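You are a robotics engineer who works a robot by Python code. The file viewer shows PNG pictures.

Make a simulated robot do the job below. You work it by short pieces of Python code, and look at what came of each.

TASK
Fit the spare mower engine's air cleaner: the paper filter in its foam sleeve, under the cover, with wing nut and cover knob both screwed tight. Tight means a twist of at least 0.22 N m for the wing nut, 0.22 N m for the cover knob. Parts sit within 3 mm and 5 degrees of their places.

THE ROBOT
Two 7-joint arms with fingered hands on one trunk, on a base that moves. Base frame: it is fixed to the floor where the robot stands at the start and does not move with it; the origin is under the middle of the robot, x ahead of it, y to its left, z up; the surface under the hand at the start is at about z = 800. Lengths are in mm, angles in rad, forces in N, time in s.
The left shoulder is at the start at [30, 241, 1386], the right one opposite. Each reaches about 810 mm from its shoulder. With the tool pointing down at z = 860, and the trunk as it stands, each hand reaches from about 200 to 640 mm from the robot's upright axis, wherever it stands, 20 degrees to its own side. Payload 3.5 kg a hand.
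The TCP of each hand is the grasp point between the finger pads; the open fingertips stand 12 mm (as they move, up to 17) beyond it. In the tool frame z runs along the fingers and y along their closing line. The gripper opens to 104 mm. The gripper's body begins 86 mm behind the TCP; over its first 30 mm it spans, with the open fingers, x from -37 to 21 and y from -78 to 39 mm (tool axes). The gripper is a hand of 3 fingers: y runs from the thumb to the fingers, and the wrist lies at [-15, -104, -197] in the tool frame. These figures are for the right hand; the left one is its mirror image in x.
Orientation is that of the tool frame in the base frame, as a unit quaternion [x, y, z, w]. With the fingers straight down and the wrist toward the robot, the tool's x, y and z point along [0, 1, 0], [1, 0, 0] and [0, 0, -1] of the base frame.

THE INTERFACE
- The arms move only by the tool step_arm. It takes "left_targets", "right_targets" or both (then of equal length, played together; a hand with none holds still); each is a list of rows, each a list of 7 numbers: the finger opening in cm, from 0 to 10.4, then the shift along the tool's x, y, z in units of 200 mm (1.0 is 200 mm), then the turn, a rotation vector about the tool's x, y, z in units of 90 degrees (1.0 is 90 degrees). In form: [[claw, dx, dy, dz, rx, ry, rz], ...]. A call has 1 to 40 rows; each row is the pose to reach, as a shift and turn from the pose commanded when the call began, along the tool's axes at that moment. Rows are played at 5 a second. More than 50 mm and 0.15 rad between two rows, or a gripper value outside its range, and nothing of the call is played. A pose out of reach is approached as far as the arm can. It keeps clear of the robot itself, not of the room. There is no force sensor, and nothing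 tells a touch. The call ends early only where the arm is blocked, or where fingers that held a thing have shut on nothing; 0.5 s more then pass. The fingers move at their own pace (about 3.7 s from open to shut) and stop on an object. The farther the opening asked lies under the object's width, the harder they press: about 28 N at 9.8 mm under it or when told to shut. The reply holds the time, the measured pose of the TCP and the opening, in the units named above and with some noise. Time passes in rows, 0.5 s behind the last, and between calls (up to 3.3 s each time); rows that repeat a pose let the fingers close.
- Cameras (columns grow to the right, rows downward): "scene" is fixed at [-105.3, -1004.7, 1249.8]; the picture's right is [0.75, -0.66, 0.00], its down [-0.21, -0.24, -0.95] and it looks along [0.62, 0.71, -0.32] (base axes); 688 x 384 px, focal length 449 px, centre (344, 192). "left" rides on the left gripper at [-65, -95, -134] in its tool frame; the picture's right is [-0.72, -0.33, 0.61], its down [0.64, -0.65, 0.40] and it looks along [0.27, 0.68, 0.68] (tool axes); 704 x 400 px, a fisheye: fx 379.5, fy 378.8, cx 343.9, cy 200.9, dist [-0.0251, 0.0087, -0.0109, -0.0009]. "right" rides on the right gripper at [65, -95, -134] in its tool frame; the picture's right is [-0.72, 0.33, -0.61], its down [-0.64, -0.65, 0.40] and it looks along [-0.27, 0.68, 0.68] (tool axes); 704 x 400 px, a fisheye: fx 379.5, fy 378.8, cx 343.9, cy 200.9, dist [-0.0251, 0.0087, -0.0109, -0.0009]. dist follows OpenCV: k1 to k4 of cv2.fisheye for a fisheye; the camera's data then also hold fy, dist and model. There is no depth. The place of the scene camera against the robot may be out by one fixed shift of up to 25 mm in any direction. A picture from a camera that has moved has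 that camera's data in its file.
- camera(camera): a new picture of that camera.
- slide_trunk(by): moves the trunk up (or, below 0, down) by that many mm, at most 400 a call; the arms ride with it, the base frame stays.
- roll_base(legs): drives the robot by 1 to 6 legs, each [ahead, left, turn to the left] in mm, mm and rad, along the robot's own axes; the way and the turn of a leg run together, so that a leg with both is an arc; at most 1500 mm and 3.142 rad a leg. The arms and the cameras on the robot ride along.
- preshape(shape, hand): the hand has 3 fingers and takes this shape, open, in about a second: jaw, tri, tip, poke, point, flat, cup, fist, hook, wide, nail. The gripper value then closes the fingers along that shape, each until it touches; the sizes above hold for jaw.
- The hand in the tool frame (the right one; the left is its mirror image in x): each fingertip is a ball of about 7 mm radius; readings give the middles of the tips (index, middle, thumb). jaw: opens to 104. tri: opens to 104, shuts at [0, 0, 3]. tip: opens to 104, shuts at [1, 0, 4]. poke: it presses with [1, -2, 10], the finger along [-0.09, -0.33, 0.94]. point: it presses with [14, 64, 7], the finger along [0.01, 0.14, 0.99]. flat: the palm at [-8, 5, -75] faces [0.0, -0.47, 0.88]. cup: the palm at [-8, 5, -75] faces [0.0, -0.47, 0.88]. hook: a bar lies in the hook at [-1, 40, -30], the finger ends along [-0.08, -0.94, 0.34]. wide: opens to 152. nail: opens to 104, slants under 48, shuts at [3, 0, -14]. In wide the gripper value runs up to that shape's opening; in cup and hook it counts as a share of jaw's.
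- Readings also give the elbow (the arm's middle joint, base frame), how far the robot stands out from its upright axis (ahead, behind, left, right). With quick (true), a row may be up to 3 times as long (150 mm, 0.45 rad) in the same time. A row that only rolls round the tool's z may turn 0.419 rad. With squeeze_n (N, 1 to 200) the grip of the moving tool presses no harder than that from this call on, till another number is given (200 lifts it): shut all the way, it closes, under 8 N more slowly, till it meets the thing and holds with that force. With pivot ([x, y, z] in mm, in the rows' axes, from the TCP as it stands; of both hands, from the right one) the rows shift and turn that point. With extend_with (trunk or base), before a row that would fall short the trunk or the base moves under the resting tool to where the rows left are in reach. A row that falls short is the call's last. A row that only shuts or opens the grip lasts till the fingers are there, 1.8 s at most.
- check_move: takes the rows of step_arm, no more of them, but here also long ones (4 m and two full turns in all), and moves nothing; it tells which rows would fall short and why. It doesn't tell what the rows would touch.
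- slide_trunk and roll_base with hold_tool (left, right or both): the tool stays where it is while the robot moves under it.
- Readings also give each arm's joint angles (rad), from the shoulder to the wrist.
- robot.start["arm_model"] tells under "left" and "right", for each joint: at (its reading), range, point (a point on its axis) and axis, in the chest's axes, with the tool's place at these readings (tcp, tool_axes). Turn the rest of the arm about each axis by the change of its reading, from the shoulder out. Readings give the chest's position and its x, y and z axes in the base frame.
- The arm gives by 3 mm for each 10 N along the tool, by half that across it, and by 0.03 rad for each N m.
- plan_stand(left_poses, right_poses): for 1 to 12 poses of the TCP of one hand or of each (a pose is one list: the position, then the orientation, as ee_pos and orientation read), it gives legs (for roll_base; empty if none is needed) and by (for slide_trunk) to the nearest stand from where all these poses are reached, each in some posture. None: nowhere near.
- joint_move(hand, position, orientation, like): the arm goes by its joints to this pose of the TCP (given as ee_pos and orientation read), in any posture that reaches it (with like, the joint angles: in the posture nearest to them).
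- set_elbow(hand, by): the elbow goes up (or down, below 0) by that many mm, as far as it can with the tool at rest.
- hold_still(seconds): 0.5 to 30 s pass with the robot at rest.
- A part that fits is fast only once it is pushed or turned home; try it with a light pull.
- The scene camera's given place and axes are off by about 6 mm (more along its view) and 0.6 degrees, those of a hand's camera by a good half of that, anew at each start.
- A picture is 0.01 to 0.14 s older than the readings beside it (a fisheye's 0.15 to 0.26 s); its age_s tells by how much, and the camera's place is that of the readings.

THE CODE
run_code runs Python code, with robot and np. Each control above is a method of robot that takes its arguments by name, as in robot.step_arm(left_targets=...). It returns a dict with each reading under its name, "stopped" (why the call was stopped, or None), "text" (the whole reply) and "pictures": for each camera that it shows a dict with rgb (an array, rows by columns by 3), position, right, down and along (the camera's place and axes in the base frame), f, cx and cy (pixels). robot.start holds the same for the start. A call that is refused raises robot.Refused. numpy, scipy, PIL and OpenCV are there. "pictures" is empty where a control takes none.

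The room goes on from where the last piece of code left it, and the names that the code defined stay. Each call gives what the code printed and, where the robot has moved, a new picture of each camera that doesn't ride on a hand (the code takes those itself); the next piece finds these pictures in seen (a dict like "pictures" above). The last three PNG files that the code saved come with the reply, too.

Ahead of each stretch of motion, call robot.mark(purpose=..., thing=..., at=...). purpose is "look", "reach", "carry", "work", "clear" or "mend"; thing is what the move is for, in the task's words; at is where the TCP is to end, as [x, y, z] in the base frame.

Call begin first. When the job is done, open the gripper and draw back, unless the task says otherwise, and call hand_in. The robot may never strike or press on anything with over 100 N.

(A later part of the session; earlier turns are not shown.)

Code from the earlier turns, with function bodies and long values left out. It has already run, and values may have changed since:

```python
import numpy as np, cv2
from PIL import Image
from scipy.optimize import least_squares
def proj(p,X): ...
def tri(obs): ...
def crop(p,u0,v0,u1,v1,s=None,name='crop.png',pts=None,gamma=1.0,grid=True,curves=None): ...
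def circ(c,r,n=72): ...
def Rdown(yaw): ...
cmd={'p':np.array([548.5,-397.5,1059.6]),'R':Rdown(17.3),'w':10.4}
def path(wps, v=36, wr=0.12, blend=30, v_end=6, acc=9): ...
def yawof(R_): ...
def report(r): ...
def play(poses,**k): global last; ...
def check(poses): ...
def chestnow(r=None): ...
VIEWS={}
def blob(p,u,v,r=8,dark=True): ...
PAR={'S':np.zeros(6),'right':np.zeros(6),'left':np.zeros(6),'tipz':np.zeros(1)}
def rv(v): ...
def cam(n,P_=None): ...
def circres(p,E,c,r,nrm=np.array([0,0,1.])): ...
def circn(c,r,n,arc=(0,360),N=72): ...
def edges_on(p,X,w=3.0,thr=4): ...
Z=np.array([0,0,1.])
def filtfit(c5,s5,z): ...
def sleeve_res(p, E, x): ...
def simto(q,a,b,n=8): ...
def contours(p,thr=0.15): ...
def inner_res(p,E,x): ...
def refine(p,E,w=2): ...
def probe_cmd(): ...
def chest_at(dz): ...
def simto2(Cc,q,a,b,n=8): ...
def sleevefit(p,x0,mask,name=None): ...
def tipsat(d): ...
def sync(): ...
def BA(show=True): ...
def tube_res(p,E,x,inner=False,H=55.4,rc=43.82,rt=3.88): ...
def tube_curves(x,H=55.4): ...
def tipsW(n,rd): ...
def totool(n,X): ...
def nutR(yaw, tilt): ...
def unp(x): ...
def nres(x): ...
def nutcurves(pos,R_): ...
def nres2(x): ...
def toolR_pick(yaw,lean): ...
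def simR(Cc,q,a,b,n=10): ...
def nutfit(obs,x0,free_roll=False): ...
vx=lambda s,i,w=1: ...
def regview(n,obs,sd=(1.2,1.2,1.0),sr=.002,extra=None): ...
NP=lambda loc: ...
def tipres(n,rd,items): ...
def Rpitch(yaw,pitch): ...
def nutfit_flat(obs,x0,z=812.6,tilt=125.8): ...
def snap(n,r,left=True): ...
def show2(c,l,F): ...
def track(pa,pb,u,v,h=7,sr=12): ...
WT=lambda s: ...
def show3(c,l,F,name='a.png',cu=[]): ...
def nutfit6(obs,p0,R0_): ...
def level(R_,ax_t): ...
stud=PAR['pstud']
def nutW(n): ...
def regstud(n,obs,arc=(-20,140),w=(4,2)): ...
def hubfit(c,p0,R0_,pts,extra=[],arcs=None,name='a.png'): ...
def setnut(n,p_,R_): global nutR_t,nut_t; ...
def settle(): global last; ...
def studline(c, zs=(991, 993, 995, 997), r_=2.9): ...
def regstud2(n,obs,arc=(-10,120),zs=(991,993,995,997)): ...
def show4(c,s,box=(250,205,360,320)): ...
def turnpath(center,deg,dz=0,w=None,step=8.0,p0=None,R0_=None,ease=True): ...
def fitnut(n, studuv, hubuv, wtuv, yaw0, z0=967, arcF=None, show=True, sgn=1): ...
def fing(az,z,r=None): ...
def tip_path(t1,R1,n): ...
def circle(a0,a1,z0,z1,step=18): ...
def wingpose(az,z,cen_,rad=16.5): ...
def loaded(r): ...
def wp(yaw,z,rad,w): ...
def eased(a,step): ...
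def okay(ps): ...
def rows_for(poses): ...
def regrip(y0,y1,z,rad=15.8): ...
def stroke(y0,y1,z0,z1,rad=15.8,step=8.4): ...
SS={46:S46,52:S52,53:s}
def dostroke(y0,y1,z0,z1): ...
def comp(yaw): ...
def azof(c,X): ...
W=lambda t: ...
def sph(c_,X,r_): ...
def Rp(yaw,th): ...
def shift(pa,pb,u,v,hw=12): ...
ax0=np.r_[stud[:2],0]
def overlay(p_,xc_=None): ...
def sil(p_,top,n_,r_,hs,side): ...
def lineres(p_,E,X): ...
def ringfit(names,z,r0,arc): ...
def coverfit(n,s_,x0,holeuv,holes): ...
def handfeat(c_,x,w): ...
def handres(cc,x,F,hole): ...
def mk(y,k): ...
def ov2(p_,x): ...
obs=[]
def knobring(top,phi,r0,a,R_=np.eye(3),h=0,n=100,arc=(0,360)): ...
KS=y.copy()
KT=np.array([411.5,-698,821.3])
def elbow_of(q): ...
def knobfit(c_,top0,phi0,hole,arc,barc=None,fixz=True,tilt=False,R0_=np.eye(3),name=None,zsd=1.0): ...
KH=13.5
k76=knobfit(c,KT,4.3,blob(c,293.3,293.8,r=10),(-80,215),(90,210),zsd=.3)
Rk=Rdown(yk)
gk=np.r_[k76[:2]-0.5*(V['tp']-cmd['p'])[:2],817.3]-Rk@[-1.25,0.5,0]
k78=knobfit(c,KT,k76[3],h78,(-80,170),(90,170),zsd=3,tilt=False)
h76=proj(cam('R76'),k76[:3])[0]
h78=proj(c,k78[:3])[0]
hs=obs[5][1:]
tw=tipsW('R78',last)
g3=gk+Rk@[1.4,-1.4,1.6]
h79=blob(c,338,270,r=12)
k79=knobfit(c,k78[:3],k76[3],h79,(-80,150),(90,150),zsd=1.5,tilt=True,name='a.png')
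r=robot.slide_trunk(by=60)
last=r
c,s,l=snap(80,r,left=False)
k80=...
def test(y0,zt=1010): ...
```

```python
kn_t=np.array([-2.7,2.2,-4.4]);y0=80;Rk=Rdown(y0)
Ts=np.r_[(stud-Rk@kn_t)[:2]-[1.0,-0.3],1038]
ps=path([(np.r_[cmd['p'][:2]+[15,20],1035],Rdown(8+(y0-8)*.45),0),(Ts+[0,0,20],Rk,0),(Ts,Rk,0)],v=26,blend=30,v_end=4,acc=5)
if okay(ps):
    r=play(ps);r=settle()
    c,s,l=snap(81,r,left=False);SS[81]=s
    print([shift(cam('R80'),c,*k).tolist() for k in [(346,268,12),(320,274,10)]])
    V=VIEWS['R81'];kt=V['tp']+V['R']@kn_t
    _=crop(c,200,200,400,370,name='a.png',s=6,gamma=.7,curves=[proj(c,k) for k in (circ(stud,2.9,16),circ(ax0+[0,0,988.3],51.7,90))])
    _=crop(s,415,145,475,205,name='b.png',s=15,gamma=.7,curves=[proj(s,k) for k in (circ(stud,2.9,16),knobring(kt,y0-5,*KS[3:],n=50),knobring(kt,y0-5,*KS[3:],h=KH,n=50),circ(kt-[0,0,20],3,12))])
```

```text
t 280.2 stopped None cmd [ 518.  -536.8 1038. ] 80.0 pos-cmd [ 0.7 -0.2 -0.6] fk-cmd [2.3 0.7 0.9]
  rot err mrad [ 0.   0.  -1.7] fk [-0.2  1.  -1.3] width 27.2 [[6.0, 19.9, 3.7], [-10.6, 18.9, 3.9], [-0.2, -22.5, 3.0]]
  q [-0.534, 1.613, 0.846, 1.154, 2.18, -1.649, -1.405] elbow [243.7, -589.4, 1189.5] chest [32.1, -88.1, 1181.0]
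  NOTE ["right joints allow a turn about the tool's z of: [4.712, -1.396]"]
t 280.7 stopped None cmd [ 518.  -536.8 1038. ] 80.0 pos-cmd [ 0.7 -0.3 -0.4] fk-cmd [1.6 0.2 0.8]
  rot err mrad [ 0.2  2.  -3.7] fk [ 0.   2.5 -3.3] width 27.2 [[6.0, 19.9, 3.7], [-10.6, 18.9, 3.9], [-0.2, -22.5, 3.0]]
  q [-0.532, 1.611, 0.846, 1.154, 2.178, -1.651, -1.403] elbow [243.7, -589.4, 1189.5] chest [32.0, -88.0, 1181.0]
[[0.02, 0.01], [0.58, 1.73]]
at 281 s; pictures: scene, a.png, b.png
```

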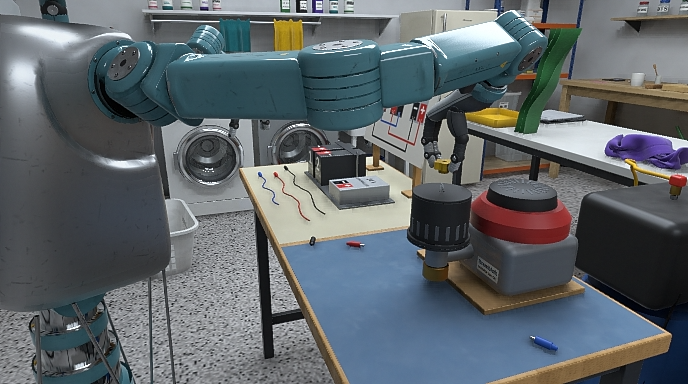

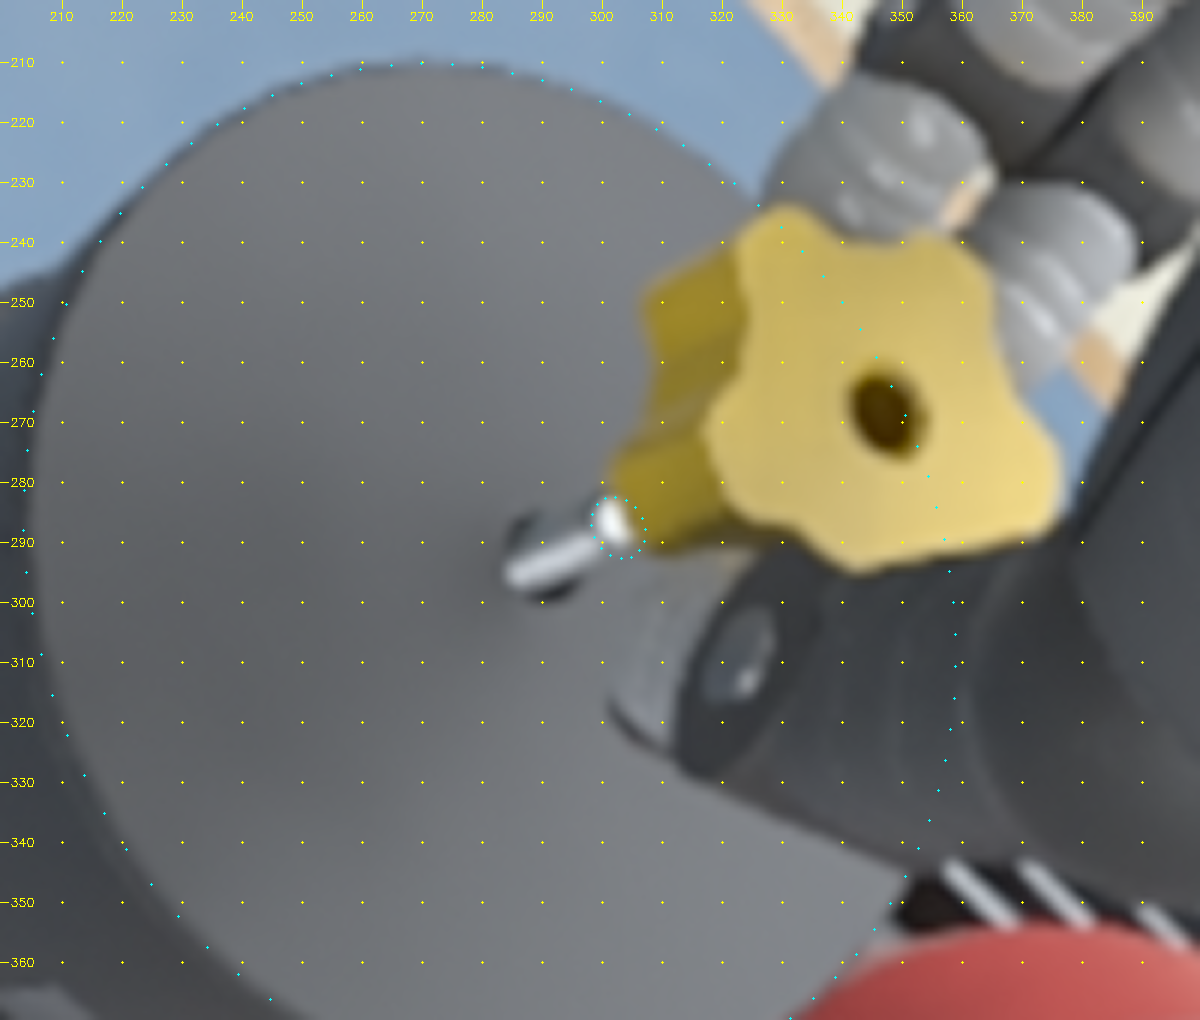

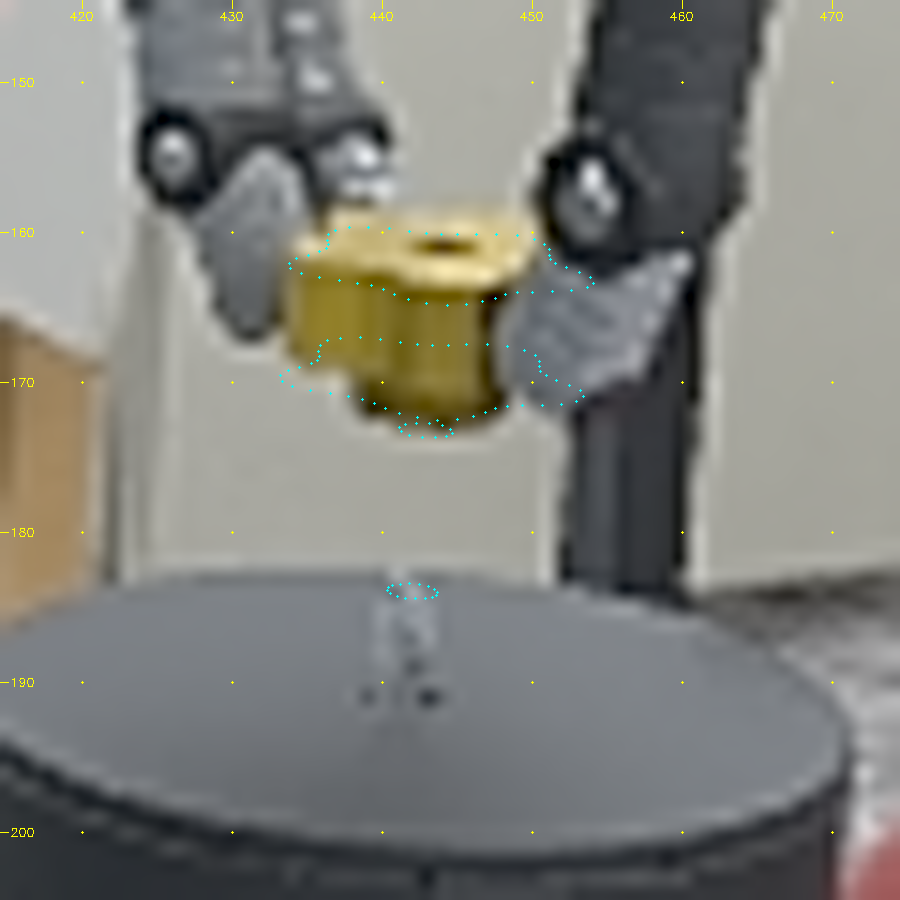

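```python
CT=ax0+[0,0,988.3]
# cover top in the scene camera (seated)
b=azof(s,stud);E=edges_on(s,circn(CT,51.7,Z,(b-170,b+170),70),2)
so=least_squares(lambda x:np.r_[circres(s,E,x[:3],x[3])/.3*np.sqrt(10/len(E)),(x[:2]-stud[:2])/.7],np.r_[CT,51.7],loss='soft_l1');print('cover top scene',so.x.round(2))
def regcov(n,studuv=None,holeuv=None,arc=(-150,30),cc0=None):
    cc0=CT if cc0 is None else cc0
    for w in (3,2):
        c_=cam(n);a=azof(c_,stud);E=edges_on(c_,circn(cc0,51.7,Z,(a+arc[0],a+arc[1]),60),w,2)
        ob=([(stud,studuv)] if studuv else [])+([(cc0,holeuv)] if holeuv else [])
        if not ob: ob=[(cc0,proj(c_,cc0)[0])]
        regview(n,ob,sd=(1.5,1.5,1.2),sr=.003,extra=lambda c_,e:circres(c_,E,cc0,51.7)*np.sqrt(4/len(E))/.6)
    return cam(n)
c=regcov('R81',(302.2,286.8),(290.3,292.3))
V=VIEWS['R81'];e=PAR['vR81'];kt=V['tp']+e[:3]+rv(e[3:])@V['R']@kn_t
k81=knobfit(c,kt,y0-5,blob(c,347,268.5,r=12),(-10,220),(165,215),zsd=1.5,tilt=True,name='a.png');print('in tool',totool('R81',k81[:3]).round(1),'- stud',(k81[:3]-stud).round(2))
hs=blob(s,444,161,r=3);print(hs)
X,er=tri([(c,*proj(c,k81[:3])[0]),(s,444.1,161.0)]);print((X-stud).round(2),er,totool('R81',X).round(1))
print('stud px scene',proj(s,stud),proj(s,[[*stud[:2],995],[*stud[:2],X[2]]]))
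_=crop(c,275,270,325,310,name='b.png',s=20,gamma=.8,curves=[proj(c,k) for k in (circ(stud,2.9,24),circ(CT,4.2,24),circ(CT,2.9,24))])
```

```text
cover top scene [ 521.85 -535.25  989.2    52.09]
R81 corr [-0.06 -0.49 -0.02] [-0.1 -0.2 -0. ] res [0.7 0.1 0.6 0.1]
R81 corr [-0.09 -0.49 -0.01] [-0.1 -0.2 -0. ] res [0.7 0.  0.5 0.1]
knob top [ 521.   -537.   1043.68] lobe 75.9 tilt [-1.4  0.7] cost 14.1
in tool [-2.2  1.3 -5.7] - stud [-0.99 -1.56 41.05]
(np.float64(444.1474719101123), np.float64(160.99999999999997))
[-2.03 -2.25 42.48] [array([-0.1, -0.6]), array([0.2, 0. ])] [-1.3  0.4 -7.1]
stud px scene [[442.0042168  183.92412735]] [[441.66464108 188.02948694]
 [443.93498318 160.58179217]]
at 281 s; pictures: a.png, b.png
```

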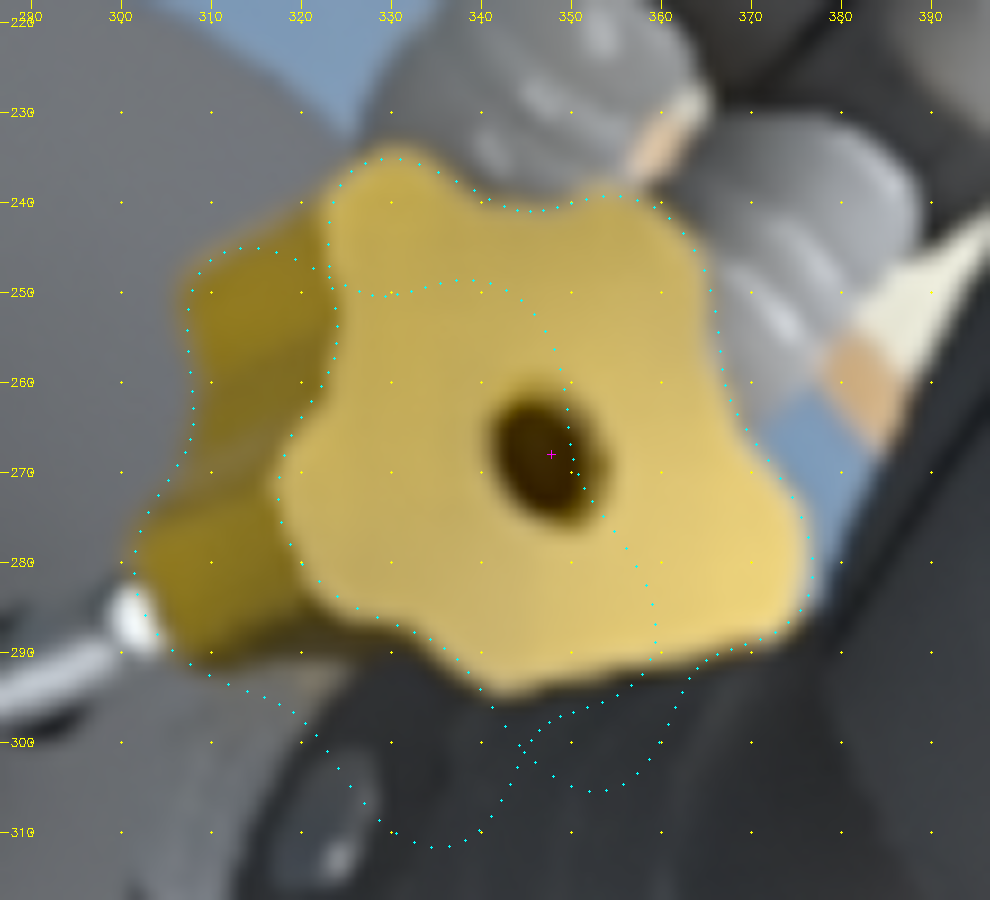

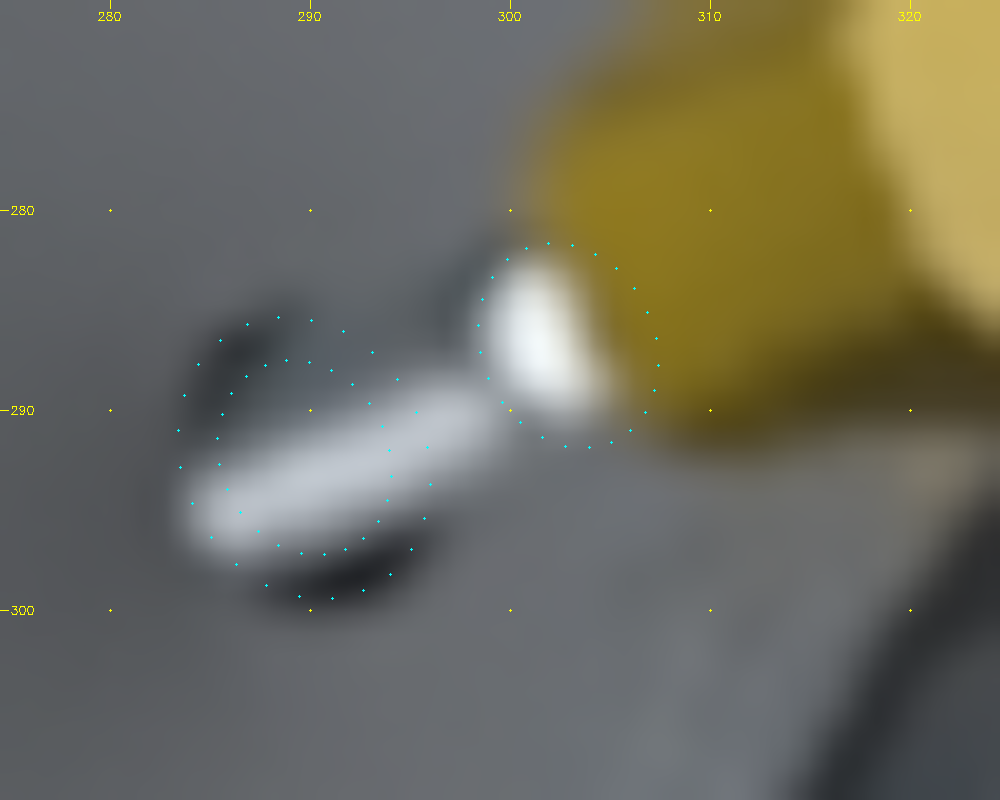

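```python
kn_t=np.array([-2.1,1.2,-5.9])
T1=cmd['p']+[1.2,2.1,-20]
r=play(path([(T1,Rk,0)],v=6,v_end=2.5,acc=3));r=settle()
def look(n):
    global c,s
    c,s,l=snap(n,last,left=False);SS[n]=s;k='R%d'%n
    print('knob shift in hand',[shift(cam('R81'),c,*k_).tolist() for k_ in [(346,268,12),(320,274,10)]])
    c=regcov(k)
    V=VIEWS[k];e=PAR['v'+k];kt=V['tp']+e[:3]+rv(e[3:])@V['R']@kn_t;print('knob top - stud',(kt-stud).round(2))
    a=crop(c,275,220,385,320,name=None,s=7,gamma=.7,curves=[proj(c,circ(CT,4.2,16))])
    b=crop(s,425,160,465,200,name=None,s=17,gamma=.7,pts=proj(s,kt))
    Image.fromarray(np.hstack([a[:680],b[:680]])).save('a.png');return kt
kt=look(82)
hs=blob(s,*proj(s,kt)[0],r=3);X,er=tri([(c,347.8,268.0),(s,*hs)]);print(hs,(X-stud).round(2),er)
```

```text
t 282.1 stopped None cmd [ 519.2 -534.7 1018. ] 80.0 pos-cmd [-1.   0.4 -0.6] fk-cmd [-0.3  0.6  0.5]
  rot err mrad [ 0.2  2.  -3.7] fk [ 0.8  0.7 -3.3] width 27.2 [[6.0, 19.9, 3.7], [-10.6, 18.9, 3.9], [-0.2, -22.5, 3.0]]
  q [-0.553, 1.588, 0.819, 1.185, 2.182, -1.6, -1.421] elbow [239.1, -589.7, 1183.7] chest [32.0, -88.1, 1181.0]
  NOTE ["right joints allow a turn about the tool's z of: [4.712, -1.571]"]
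t 282.6 stopped None cmd [ 519.2 -534.7 1018. ] 80.0 pos-cmd [-0.8  0.2 -0.8] fk-cmd [-0.1  0.4  0.5]
  rot err mrad [ 0.2  2.  -3.7] fk [-0.2  1.5 -3.1] width 27.2 [[6.0, 19.9, 3.7], [-10.6, 18.9, 3.9], [-0.2, -22.5, 3.0]]
  q [-0.553, 1.59, 0.817, 1.183, 2.183, -1.6, -1.422] elbow [239.1, -589.7, 1183.7] chest [32.0, -88.1, 1181.0]
knob shift in hand [[0.0, -0.0], [-0.08, 0.08]]
R82 corr [-0.18 -0.67 -0.23] [-0.1 -1.  -0. ] res [0.8 1.1]
R82 corr [-0.2  -0.68 -0.52] [-0.3 -0.6 -0. ] res [0.4 0.1]
knob top - stud [-1.93  1.04 20.57]
(np.float64(441.27962173187467), np.float64(173.604858149453)) [-0.63  2.6  18.41] [array([-0.1, -0.5]), array([0.1, 0. ])]
at 283 s; pictures: scene, a.png
```

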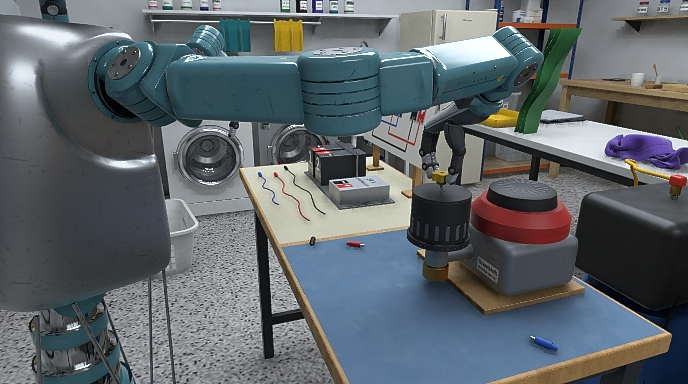

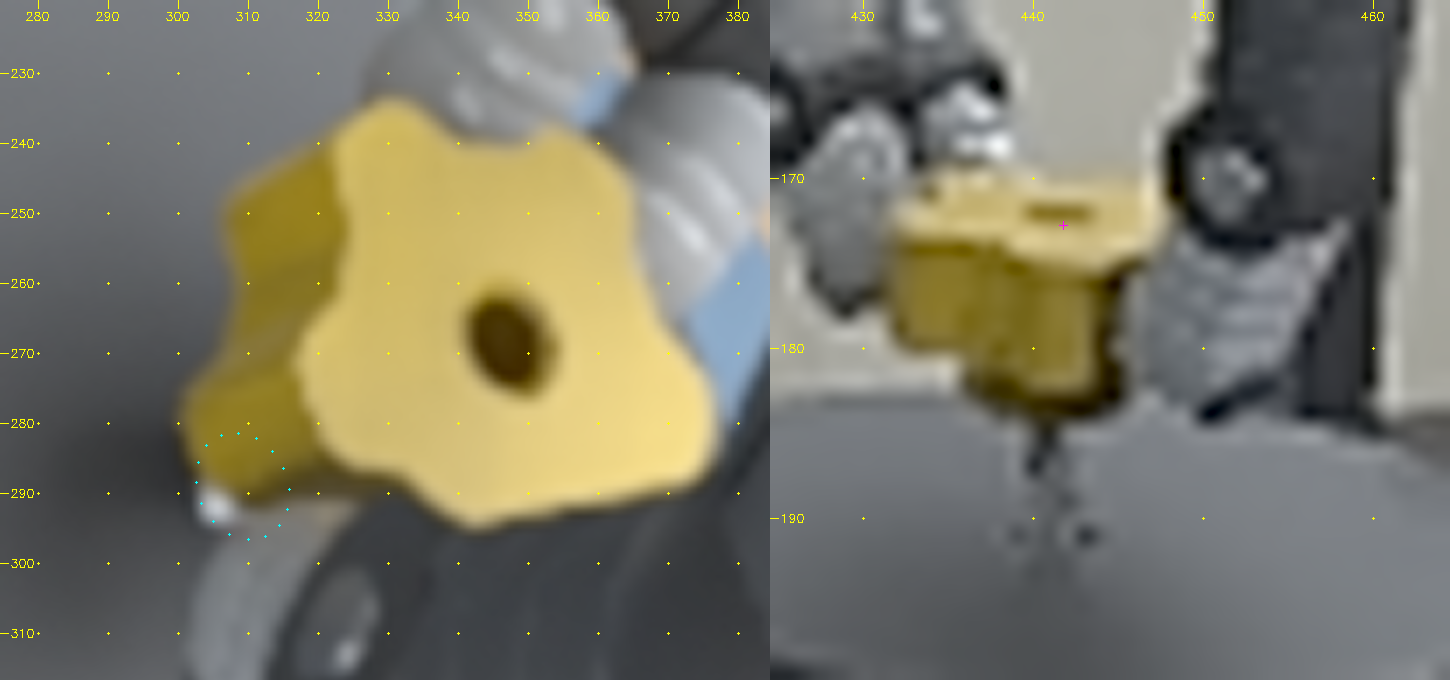

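```python
X,er=tri([(c,347.8,268.0),(s,441.4,172.0)]);print((X-stud).round(2),er)
p0=cmd['p'].copy();d=np.array([2.4,-0.7,0])
r=play([(p0+d*.5,Rk,0),(p0+d,Rk,0)]);r=settle()
kt=look(83)
print('scene shift',shift(SS[82],SS[83],440,175,7))
```

```text
[-3.27  0.31 22.29] [array([-0.2, -1.1]), array([0.3, 0.1])]
t 283.2 stopped None cmd [ 521.6 -535.4 1018. ] 80.0 pos-cmd [-1.6 -0.1 -0.5] fk-cmd [0.6 0.3 0.9]
  rot err mrad [-1.8  2.2 -3.7] fk [-2.1  0.7 -2.8] width 26.9 [[6.0, 19.9, 3.7], [-10.6, 18.9, 3.9], [0.8, -22.9, 3.3]]
  q [-0.562, 1.606, 0.81, 1.164, 2.197, -1.595, -1.435] elbow [243.1, -590.6, 1188.6] chest [32.1, -88.0, 1181.0]
  NOTE ["right joints allow a turn about the tool's z of: [4.712, -1.396]"]
t 283.7 stopped None cmd [ 521.6 -535.4 1018. ] 80.0 pos-cmd [-1.7  0.1 -0.7] fk-cmd [ 0.2 -0.   0.4]
  rot err mrad [-1.8  2.2 -3.7] fk [-0.6  1.1 -4.1] width 26.9 [[6.0, 19.9, 3.7], [-10.6, 18.9, 3.9], [0.8, -22.9, 3.3]]
  q [-0.562, 1.604, 0.81, 1.164, 2.197, -1.595, -1.435] elbow [243.1, -590.6, 1188.6] chest [32.1, -88.0, 1181.0]
knob shift in hand [[-1.38, -0.8], [-2.24, -1.66]]
R83 corr [ 0.33  0.26 -0.47] [-0.  -0.4  0. ] res [0.2 0.1]
R83 corr [ 0.34  0.22 -0.39] [-0.1 -0.5  0. ] res [0.1 0. ]
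knob top - stud [ 0.73  0.27 20.26]
scene shift [ 1.15 -0.02]
at 284 s; pictures: scene, a.png
```

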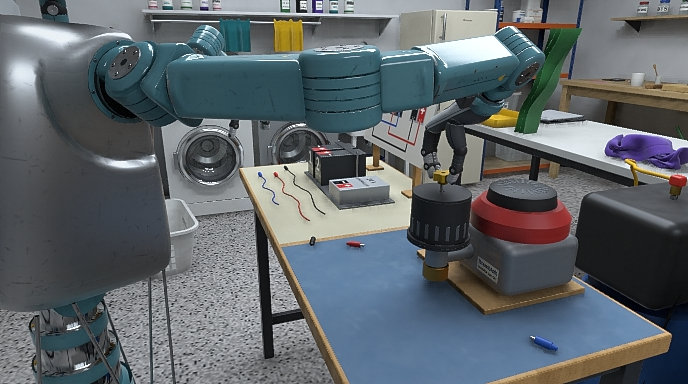

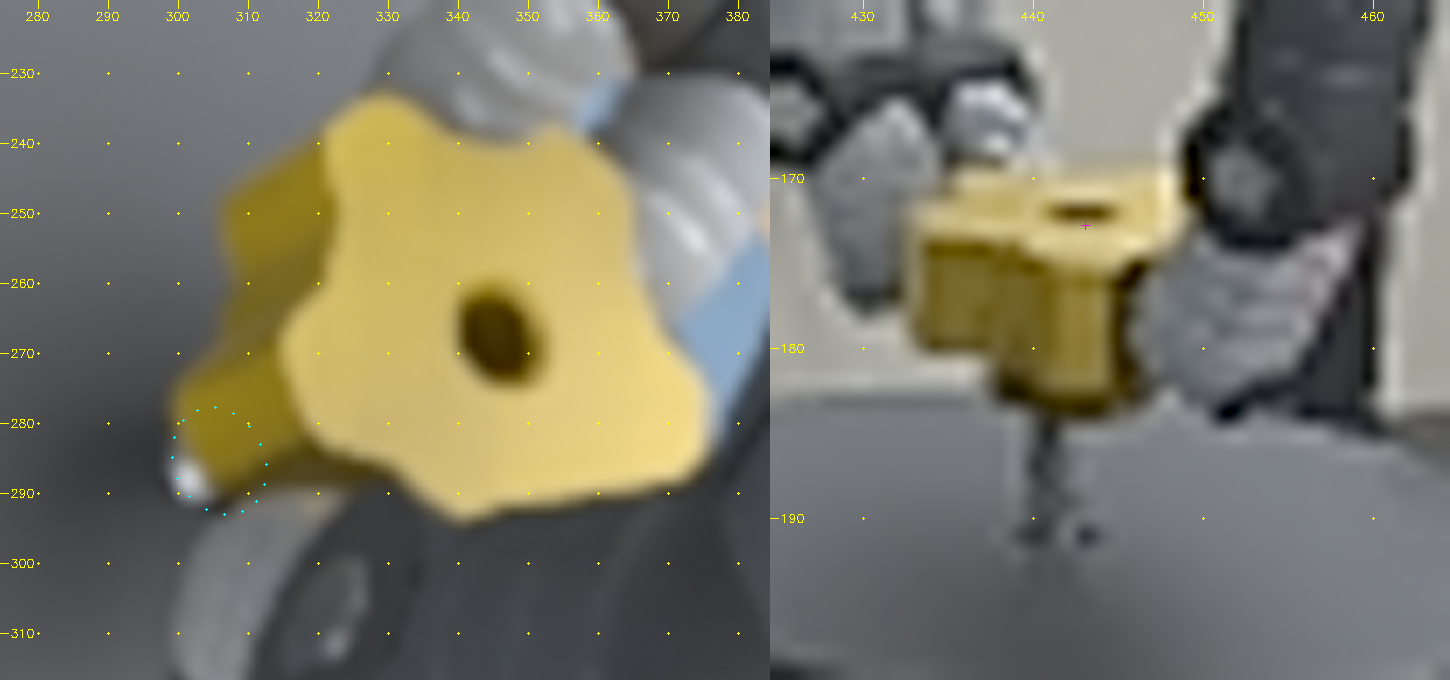

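```python
p0=cmd['p'].copy()
r=play([(p0+[0,0,-k],Rk,0) for k in (1.2,2.5,3.8,5)]);r=settle()
kt=look(84)
print('scene shift',shift(SS[83],SS[84],441,175,7))
```

```text
t 284.8 stopped None cmd [ 521.6 -535.4 1013. ] 80.0 pos-cmd [-1.3  0.2 -0.7] fk-cmd [-0.5  0.7  0.5]
  rot err mrad [ 0.3  4.  -3.7] fk [ 0.6  4.1 -1.5] width 27.0 [[6.0, 19.9, 3.7], [-10.6, 18.9, 3.9], [0.2, -21.6, 2.7]]
  q [-0.569, 1.602, 0.801, 1.168, 2.203, -1.585, -1.442] elbow [241.5, -588.8, 1187.1] chest [32.0, -88.1, 1181.0]
  NOTE ["right joints allow a turn about the tool's z of: [4.712, -1.396]"]
t 285.3 stopped None cmd [ 521.6 -535.4 1013. ] 80.0 pos-cmd [-1.2  0.2 -0.6] fk-cmd [0.1 0.3 0.5]
  rot err mrad [-1.8  2.2 -3.7] fk [ 0.8  2.5 -4.7] width 27.0 [[6.0, 19.9, 3.7], [-10.6, 18.9, 3.9], [0.2, -21.6, 2.7]]
  q [-0.569, 1.602, 0.801, 1.166, 2.203, -1.583, -1.442] elbow [241.5, -588.8, 1187.1] chest [32.0, -88.0, 1181.0]
knob shift in hand [[-0.27, -0.2], [-0.67, -0.87]]
R84 corr [-0.09 -0.32 -0.38] [-0.3 -0.7 -0. ] res [0.7 0.7]
R84 corr [-0.15 -0.37 -0.45] [-0.2 -0.6 -0. ] res [0.2 0.1]
knob top - stud [ 0.58  0.24 15.99]
scene shift [-0.02  2.59]
at 285 s; pictures: scene, a.png
```

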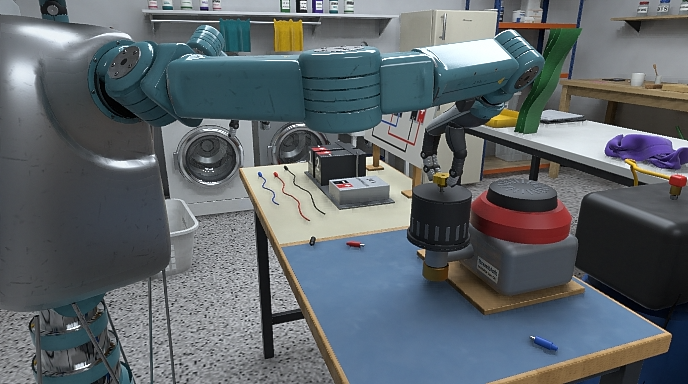

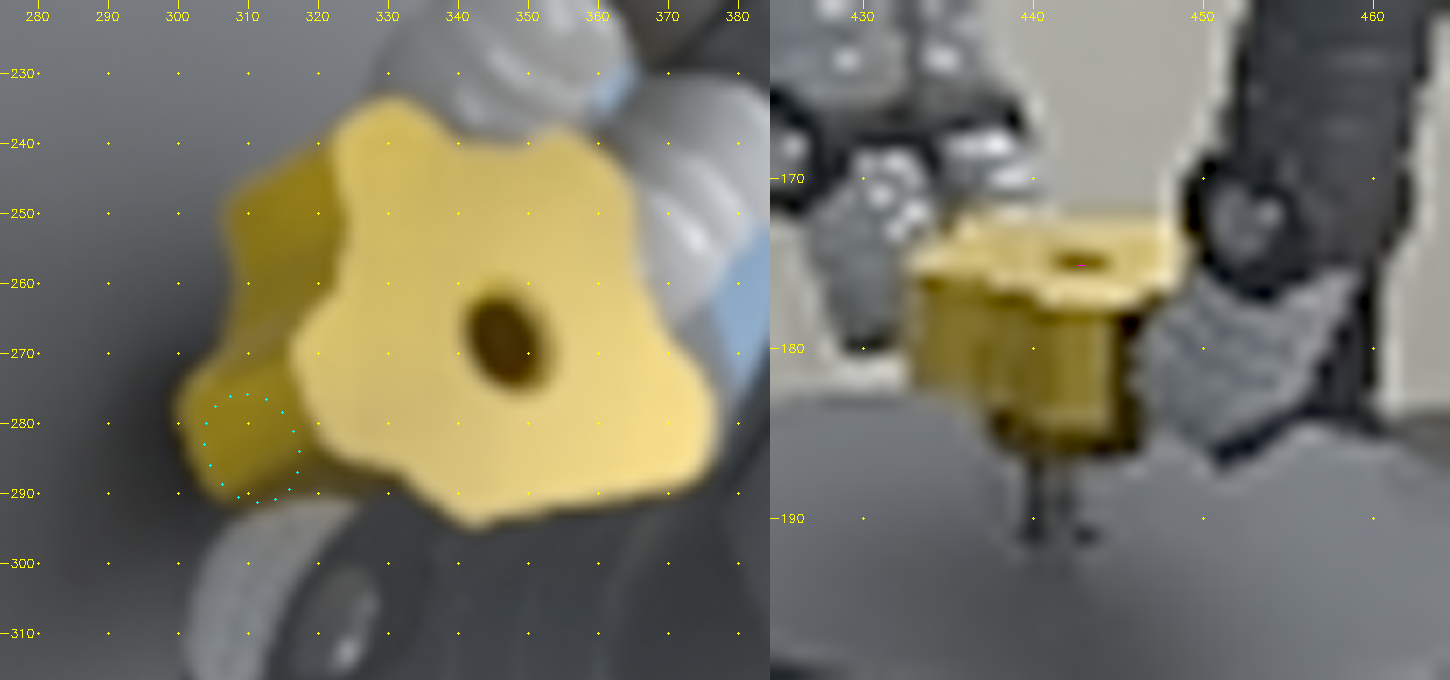

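```python
p0=cmd['p'].copy()
r=play([(p0+[0,0,-k],Rk,0) for k in (1.4,2.8,4.2,5.4,6.5)]);r=settle()
kt=look(85)
print('scene shift',shift(SS[84],SS[85],441,178,7))
```

```text
t 286.8 stopped None cmd [ 521.6 -535.4 1006.5] 80.0 pos-cmd [-0.1  0.3  1.1] fk-cmd [0.2 1.1 2.1]
  rot err mrad [ 0.2  2.  -1.7] fk [ 1.1  1.2 -1.1] width 27.0 [[6.0, 19.9, 3.7], [-10.6, 18.9, 3.9], [0.2, -21.6, 2.7]]
  q [-0.578, 1.602, 0.791, 1.168, 2.211, -1.569, -1.454] elbow [239.4, -589.5, 1186.6] chest [31.7, -87.9, 1181.1]
  NOTE ["right joints allow a turn about the tool's z of: [4.712, -1.571]"]
t 287.3 stopped None cmd [ 521.6 -535.4 1006.5] 80.0 pos-cmd [-0.2  0.3  1.1] fk-cmd [0.1 0.9 2. ]
  rot err mrad [ 0.2  2.  -1.7] fk [ 0.1  1.3 -1.1] width 26.4 [[6.0, 19.9, 3.7], [-10.6, 18.9, 3.9], [0.2, -21.6, 2.7]]
  q [-0.578, 1.602, 0.791, 1.168, 2.21, -1.569, -1.454] elbow [239.4, -589.5, 1186.6] chest [31.6, -87.9, 1181.1]
knob shift in hand [[-0.61, -0.99], [-1.12, -1.31]]
R85 corr [-0.28 -0.54  0.17] [ 0.  -0.2 -0. ] res [0.5 0.6]
R85 corr [-0.33 -0.58  0.1 ] [-0. -0. -0.] res [0.2 0.1]
knob top - stud [ 1.06  0.64 10.64]
scene shift [-0.72  2.96]
at 287 s; pictures: scene, a.png
```

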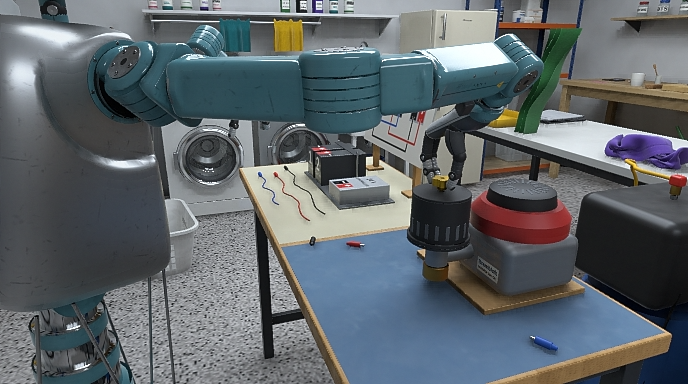

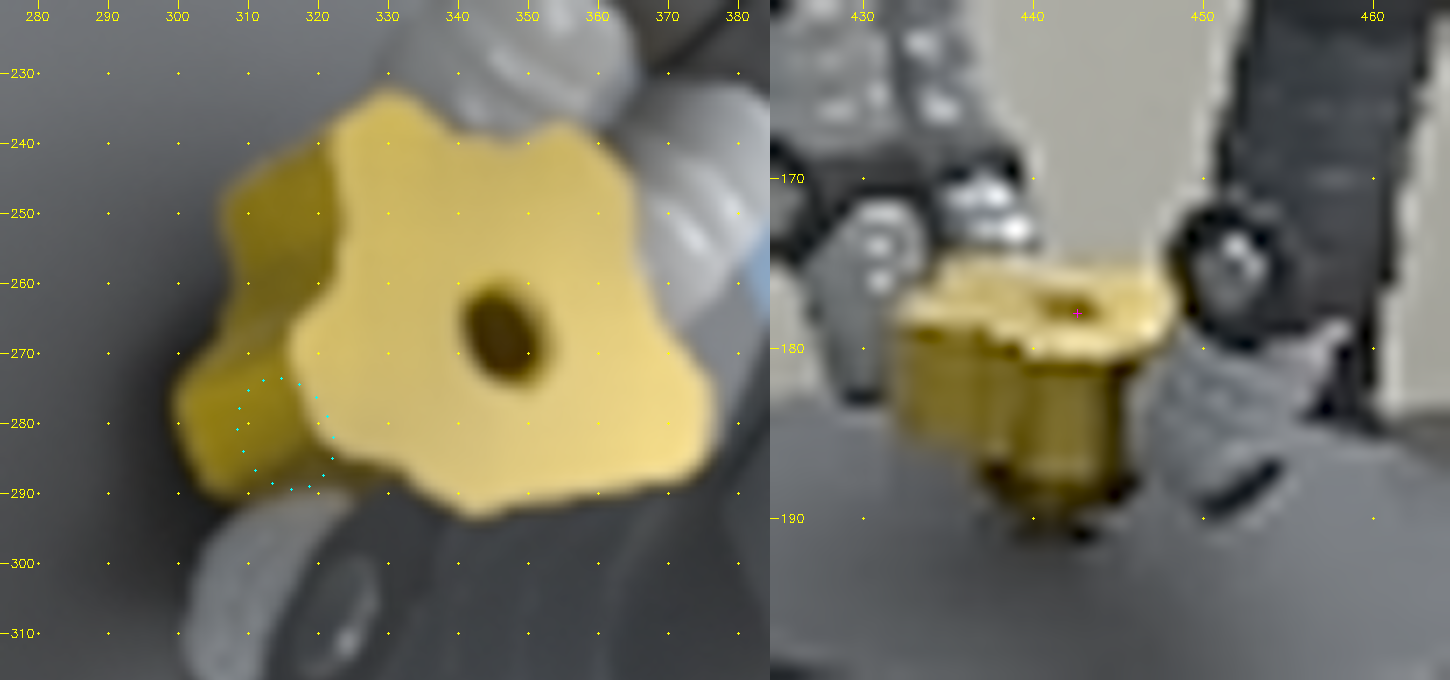

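```python
kc=np.array([-1.2,0.5,0])
def kp(yaw,z,w):
    c_=np.array([np.interp(yaw,[-165,-70,30,80],[522.8,521.6,521.8,522.9]),-535.0,z]);R_=Rdown(yaw);return (c_-R_@kc,R_,w)
def kstroke(y0,y1,z0,z1,w=0.0,step=8.4):
    return [kp(y0+np.sign(y1-y0)*s_,z0+(z1-z0)*s_/abs(y0-y1),w) for s_ in eased(abs(y0-y1),step)]
ps=kstroke(80,-40,1006.5,1006.0)
if okay(ps):
    robot.mark(purpose="work",thing="cover knob",at=[float(v) for v in ps[-1][0]])
    r=play(ps)
    kt=look(86)
```

```text
t 290.9 stopped None cmd [ 522.  -533.8 1006. ] -40.0 pos-cmd [1.3 0.4 1. ] fk-cmd [1.2 0.2 1.8]
  rot err mrad [ 1.7 -3.6 -3.5] fk [-0.  -3.4 -4.9] width 26.5 [[6.0, 19.9, 3.7], [-10.6, 18.9, 3.9], [-0.9, -22.2, 2.6]]
  q [-0.604, 1.346, 0.976, 2.039, 0.897, -1.613, 1.196] elbow [190.9, -603.8, 1135.2] chest [32.2, -88.0, 1181.0]
  NOTE ["right joints allow a turn about the tool's z of: [2.618, -3.665]"]
knob shift in hand [[-0.65, -1.02], [0.06, -0.02]]
R86 corr [-0.76 -0.55 -0.66] [ 0.1 -0.1 -0. ] res [0.4 1.7]
R86 corr [-1.03 -0.59 -0.46] [-0.  -0.1 -0. ] res [0.4 0.4]
knob top - stud [-0.17 -0.93  9.54]
at 291 s; pictures: scene, a.png
```

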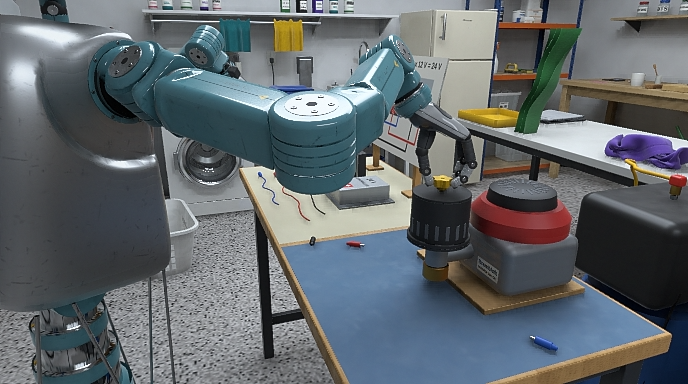

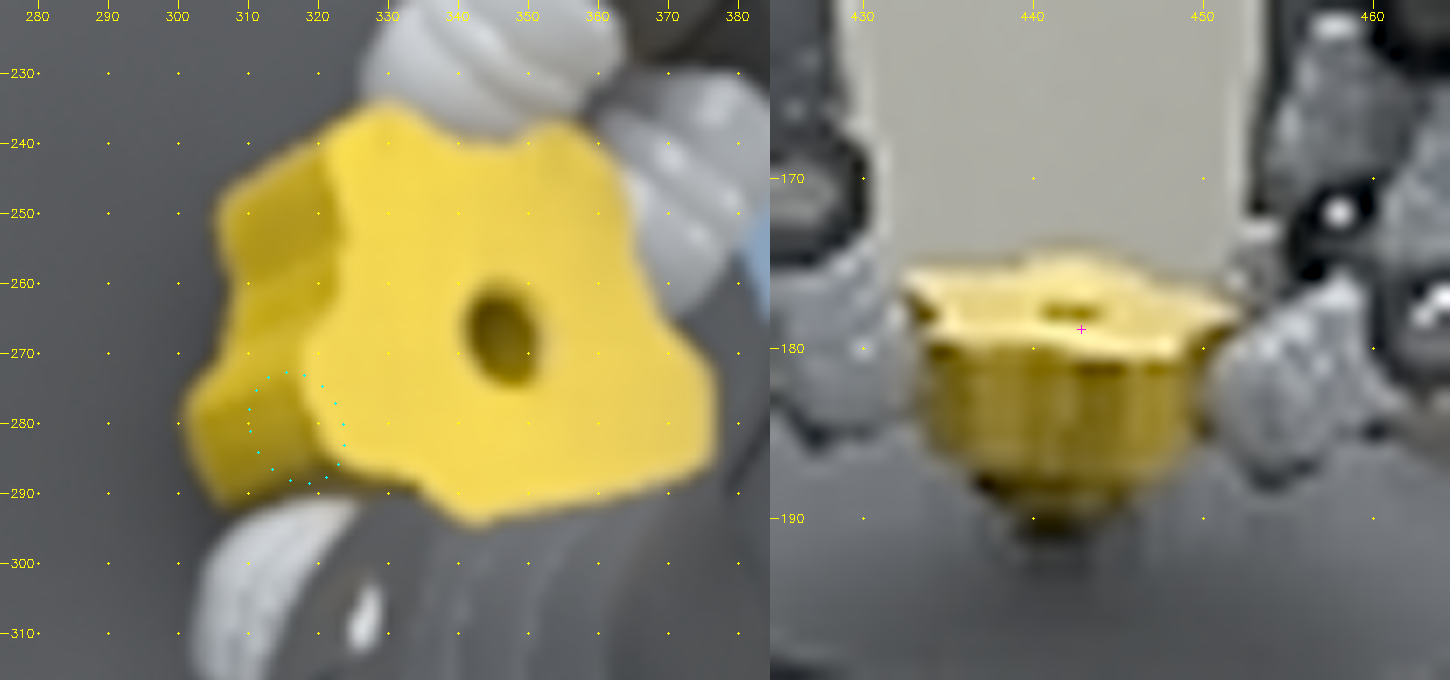

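```python
for yend in (-180,-170,-160,-150):
    ps=kstroke(-40,yend,1006.0,1005.4)
    if okay(kstroke(-40,yend-6,1006.0,1005.4)):
        robot.mark(purpose="work",thing="cover knob",at=[float(v) for v in ps[-1][0]])
        r=play(ps);kt=look(87);break
print(yend)
for yy in (36,108): okay(kstroke(yend,yend+180+yy,1005.4,1005.4))
```

```text
t 294.9 stopped None cmd [ 523.3 -536.2 1005.4] -180.0 pos-cmd [-0.9 -0.1  1.7] fk-cmd [-0.6 -0.1  1.6]
  rot err mrad [4.2 1.4 1.4] fk [4.9 1.9 1. ] width 27.6 [[5.3, 20.5, 2.2], [-9.7, 18.8, 3.9], [0.2, -22.4, 1.8]]
  q [-0.799, 2.3, 0.145, 0.89, 2.443, -1.876, 3.009] elbow [360.1, -472.8, 1272.5] chest [31.7, -88.0, 1181.3]
  NOTE ["right joints allow a turn about the tool's z of: [0.175, -2.967]"]
knob shift in hand [[0.62, -0.81], [1.26, -0.88]]
R87 corr [ 0.16 -0.11 -0.09] [ 0.2 -0.2 -0. ] res [0.4 0.2]
R87 corr [ 0.11 -0.06 -0.23] [-0.  -0.1 -0. ] res [0. 0.]
knob top - stud [-0.87  1.05 10.06]
-180
at 295 s; pictures: scene, a.png
```

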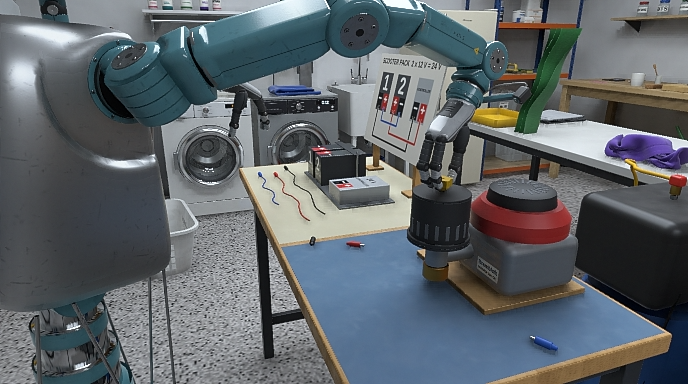

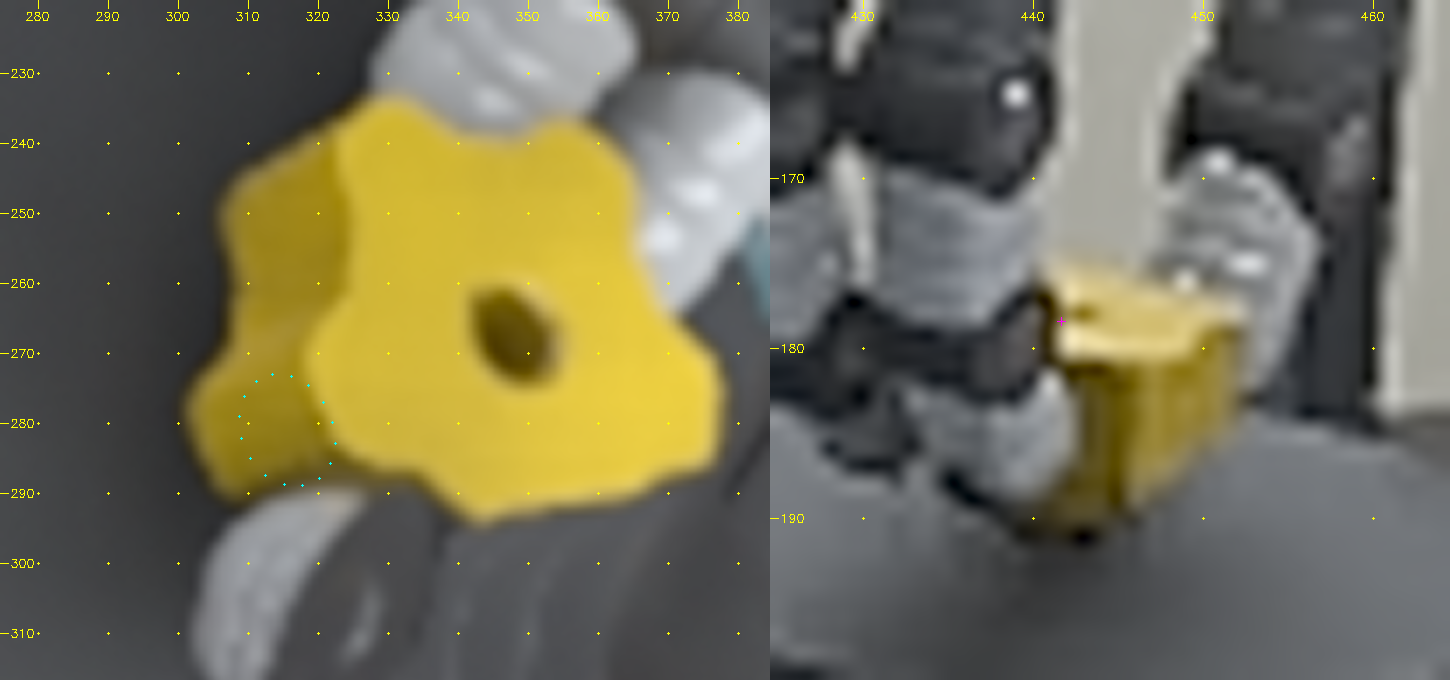

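```python
for top_ in (108,36):
    back=[kp(y,1005.4,4.6) for y in np.linspace(-180,top_,20)[1:]];fw=[kp(y,1005,0) for y in np.linspace(top_,-184,21)[1:]]
    print(top_,okay(back+fw))
q=np.array(last['right_joint angles']);Cc=chestnow();a=(cmd['p'],cmd['R'])
for b in [kp(y,1005.4,4.6) for y in list(np.linspace(-180,108,13))+list(np.linspace(108,-180,13))]:
    q,e=simR(Cc,q,a,b,4);a=b;print(round(yawof(b[1])),q.round(2),e,elbow_of(q).round())
```

```text
right hand would fall short: row 39 (row 39: joint 3, 6, 7 at its end (1 is at the shoulder); short by 2.0 mm and 0.244 rad; another posture of the arm reaches the last pose; with extend_with the robot looks for a place from which the rows are in reach)
right fingertips at the last pose, as now bent (base frame): [[503.0, -541.0, 1002.0], [505.0, -525.0, 1001.0], [545.0, -538.0, 1003.0]]
108 False
36 True
-180 [-0.8   2.34  0.05  0.89  2.52 -1.84  2.98] 0.0 [ 365. -461. 1279.]
-156 [-0.67  2.37  0.02  1.14  2.3  -1.7   2.75] 0.0 [ 354. -459. 1306.]
-132 [-0.52  2.36 -0.01  1.4   2.06 -1.55  2.57] 0.0 [ 333. -468. 1329.]
-108 [-0.36  2.31 -0.05  1.65  1.79 -1.42  2.4 ] 0.0 [ 306. -488. 1342.]
-84 [-0.16  2.24 -0.15  1.85  1.52 -1.3   2.2 ] 0.0 [ 271. -517. 1344.]
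-60 [ 0.1   2.17 -0.34  1.99  1.3  -1.12  1.91] 0.0 [ 231. -545. 1338.]
-36 [ 0.33  2.16 -0.58  2.04  1.22 -0.84  1.53] 0.0 [ 194. -561. 1335.]
-12 [ 0.45  2.18 -0.75  1.99  1.43 -0.52  0.92] 0.0 [ 173. -566. 1335.]
12 [ 0.72  2.05 -0.9   1.84  1.93 -0.58 -0.04] 0.0 [ 156. -592. 1288.]
36 [ 0.98  1.89 -1.    1.63  2.19 -0.89 -0.71] 0.0 [ 168. -605. 1239.]
60 [ 1.06  1.72 -0.96  1.39  2.25 -1.25 -1.16] 0.0 [ 204. -602. 1205.]
84 [ 1.14  1.51 -0.84  1.12  2.12 -1.66 -1.49] 0.0 [ 253. -585. 1172.]
108 [ 1.45  1.32 -1.04  0.88  1.97 -1.99 -1.88] 0.0 [ 301. -555. 1165.]
108 [ 1.48  1.32 -1.09  0.88  1.99 -1.98 -1.88] 0.0 [ 301. -556. 1167.]
84 [ 1.38  1.52 -1.11  1.12  2.15 -1.65 -1.5 ] 0.0 [ 253. -585. 1176.]
60 [ 1.33  1.7  -1.16  1.39  2.19 -1.29 -1.13] 0.0 [ 204. -603. 1194.]
36 [ 1.29  1.85 -1.19  1.63  2.05 -0.98 -0.64] 0.0 [ 165. -610. 1212.]
12 [ 1.17  1.94 -1.12  1.84  1.71 -0.8   0.04] 0.0 [ 146. -609. 1233.]
-12 [ 1.07  1.94 -1.03  1.99  1.29 -0.91  0.79] 0.0 [ 151. -607. 1242.]
-36 [ 1.04  1.84 -0.94  2.04  1.08 -1.26  1.31] 0.0 [ 178. -606. 1228.]
-60 [ 1.02  1.66 -0.83  1.99  1.   -1.66  1.67] 0.0 [ 219. -598. 1197.]
-84 [ 1.4   1.48 -1.15  1.85  0.98 -1.99  1.97] 0.0 [ 262. -580. 1173.]
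-108 [ 2.33  1.32 -2.24  1.65  1.28 -1.99  2.39] 0.0 [ 293. -558. 1220.]
-132 [ 2.35  1.17 -2.38  1.4   1.57 -1.99  2.68] 0.0 [ 319. -533. 1242.]
-156 [ 2.31  1.06 -2.48  1.14  1.85 -1.99  2.92] 0.0 [ 339. -510. 1251.]
-180 [ 2.17  0.97 -2.55  0.77  2.14 -1.99  2.98] 25.0 [ 361. -488. 1237.]
at 295 s; pictures: scene
```

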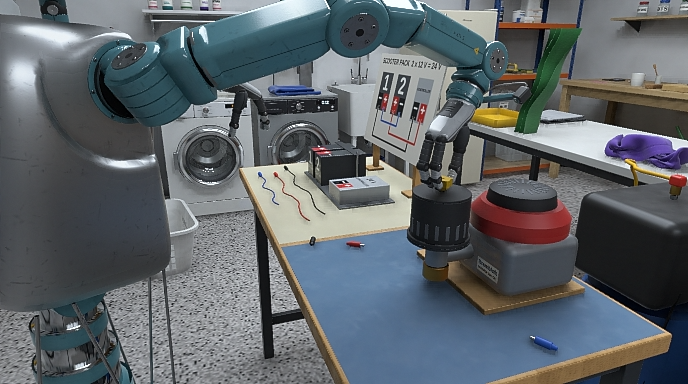

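```python
def kback(y0,y1,z):
    c_=np.array([522.0,-535.0,z]);ps=[(cmd['p'],cmd['R'],4.6),(c_,Rdown(y0),4.6)]
    ps+=[(c_,Rdown(y0+s_),4.6) for s_ in eased(y1-y0,13)]
    return ps+[kp(y1,z,3.6),kp(y1,z,0.0),kp(y1,z,0.0)]
ps=kback(-180,36,1006.0);print(len(ps))
if okay(ps):
    robot.mark(purpose="reach",thing="cover knob",at=[float(v) for v in ps[-1][0]])
    r=play(ps,squeeze_n=22);kt=look(88)
```

```text
24
t 301.9 stopped None cmd [ 520.8 -534.3 1006. ] 36.0 pos-cmd [-0.   0.7  0.7] fk-cmd [0.1 0.6 0.9]
  rot err mrad [ 0.9 -2.7  1.8] fk [ 0.6 -2.3  0.9] width 26.1 [[6.0, 19.5, 3.8], [-10.4, 20.1, 3.4], [1.0, -20.6, 2.8]]
  q [0.949, 1.902, -0.976, 1.637, 2.206, -0.878, -0.719] elbow [170.0, -607.6, 1241.9] chest [32.0, -87.9, 1180.8]
  NOTE ["right joints allow a turn about the tool's z of: [0.524, -1.222]"]
knob shift in hand [[0.15, -1.6], [0.21, -1.04]]
R88 corr [-0.67 -0.94 -0.35] [-0.6 -0.9 -0. ] res [0.6 2.3]
R88 corr [-0.73 -1.12 -0.58] [-0.5 -0.8 -0. ] res [0.2 0.5]
knob top - stud [-0.07 -0.44  9.52]
at 302 s; pictures: scene, a.png
```

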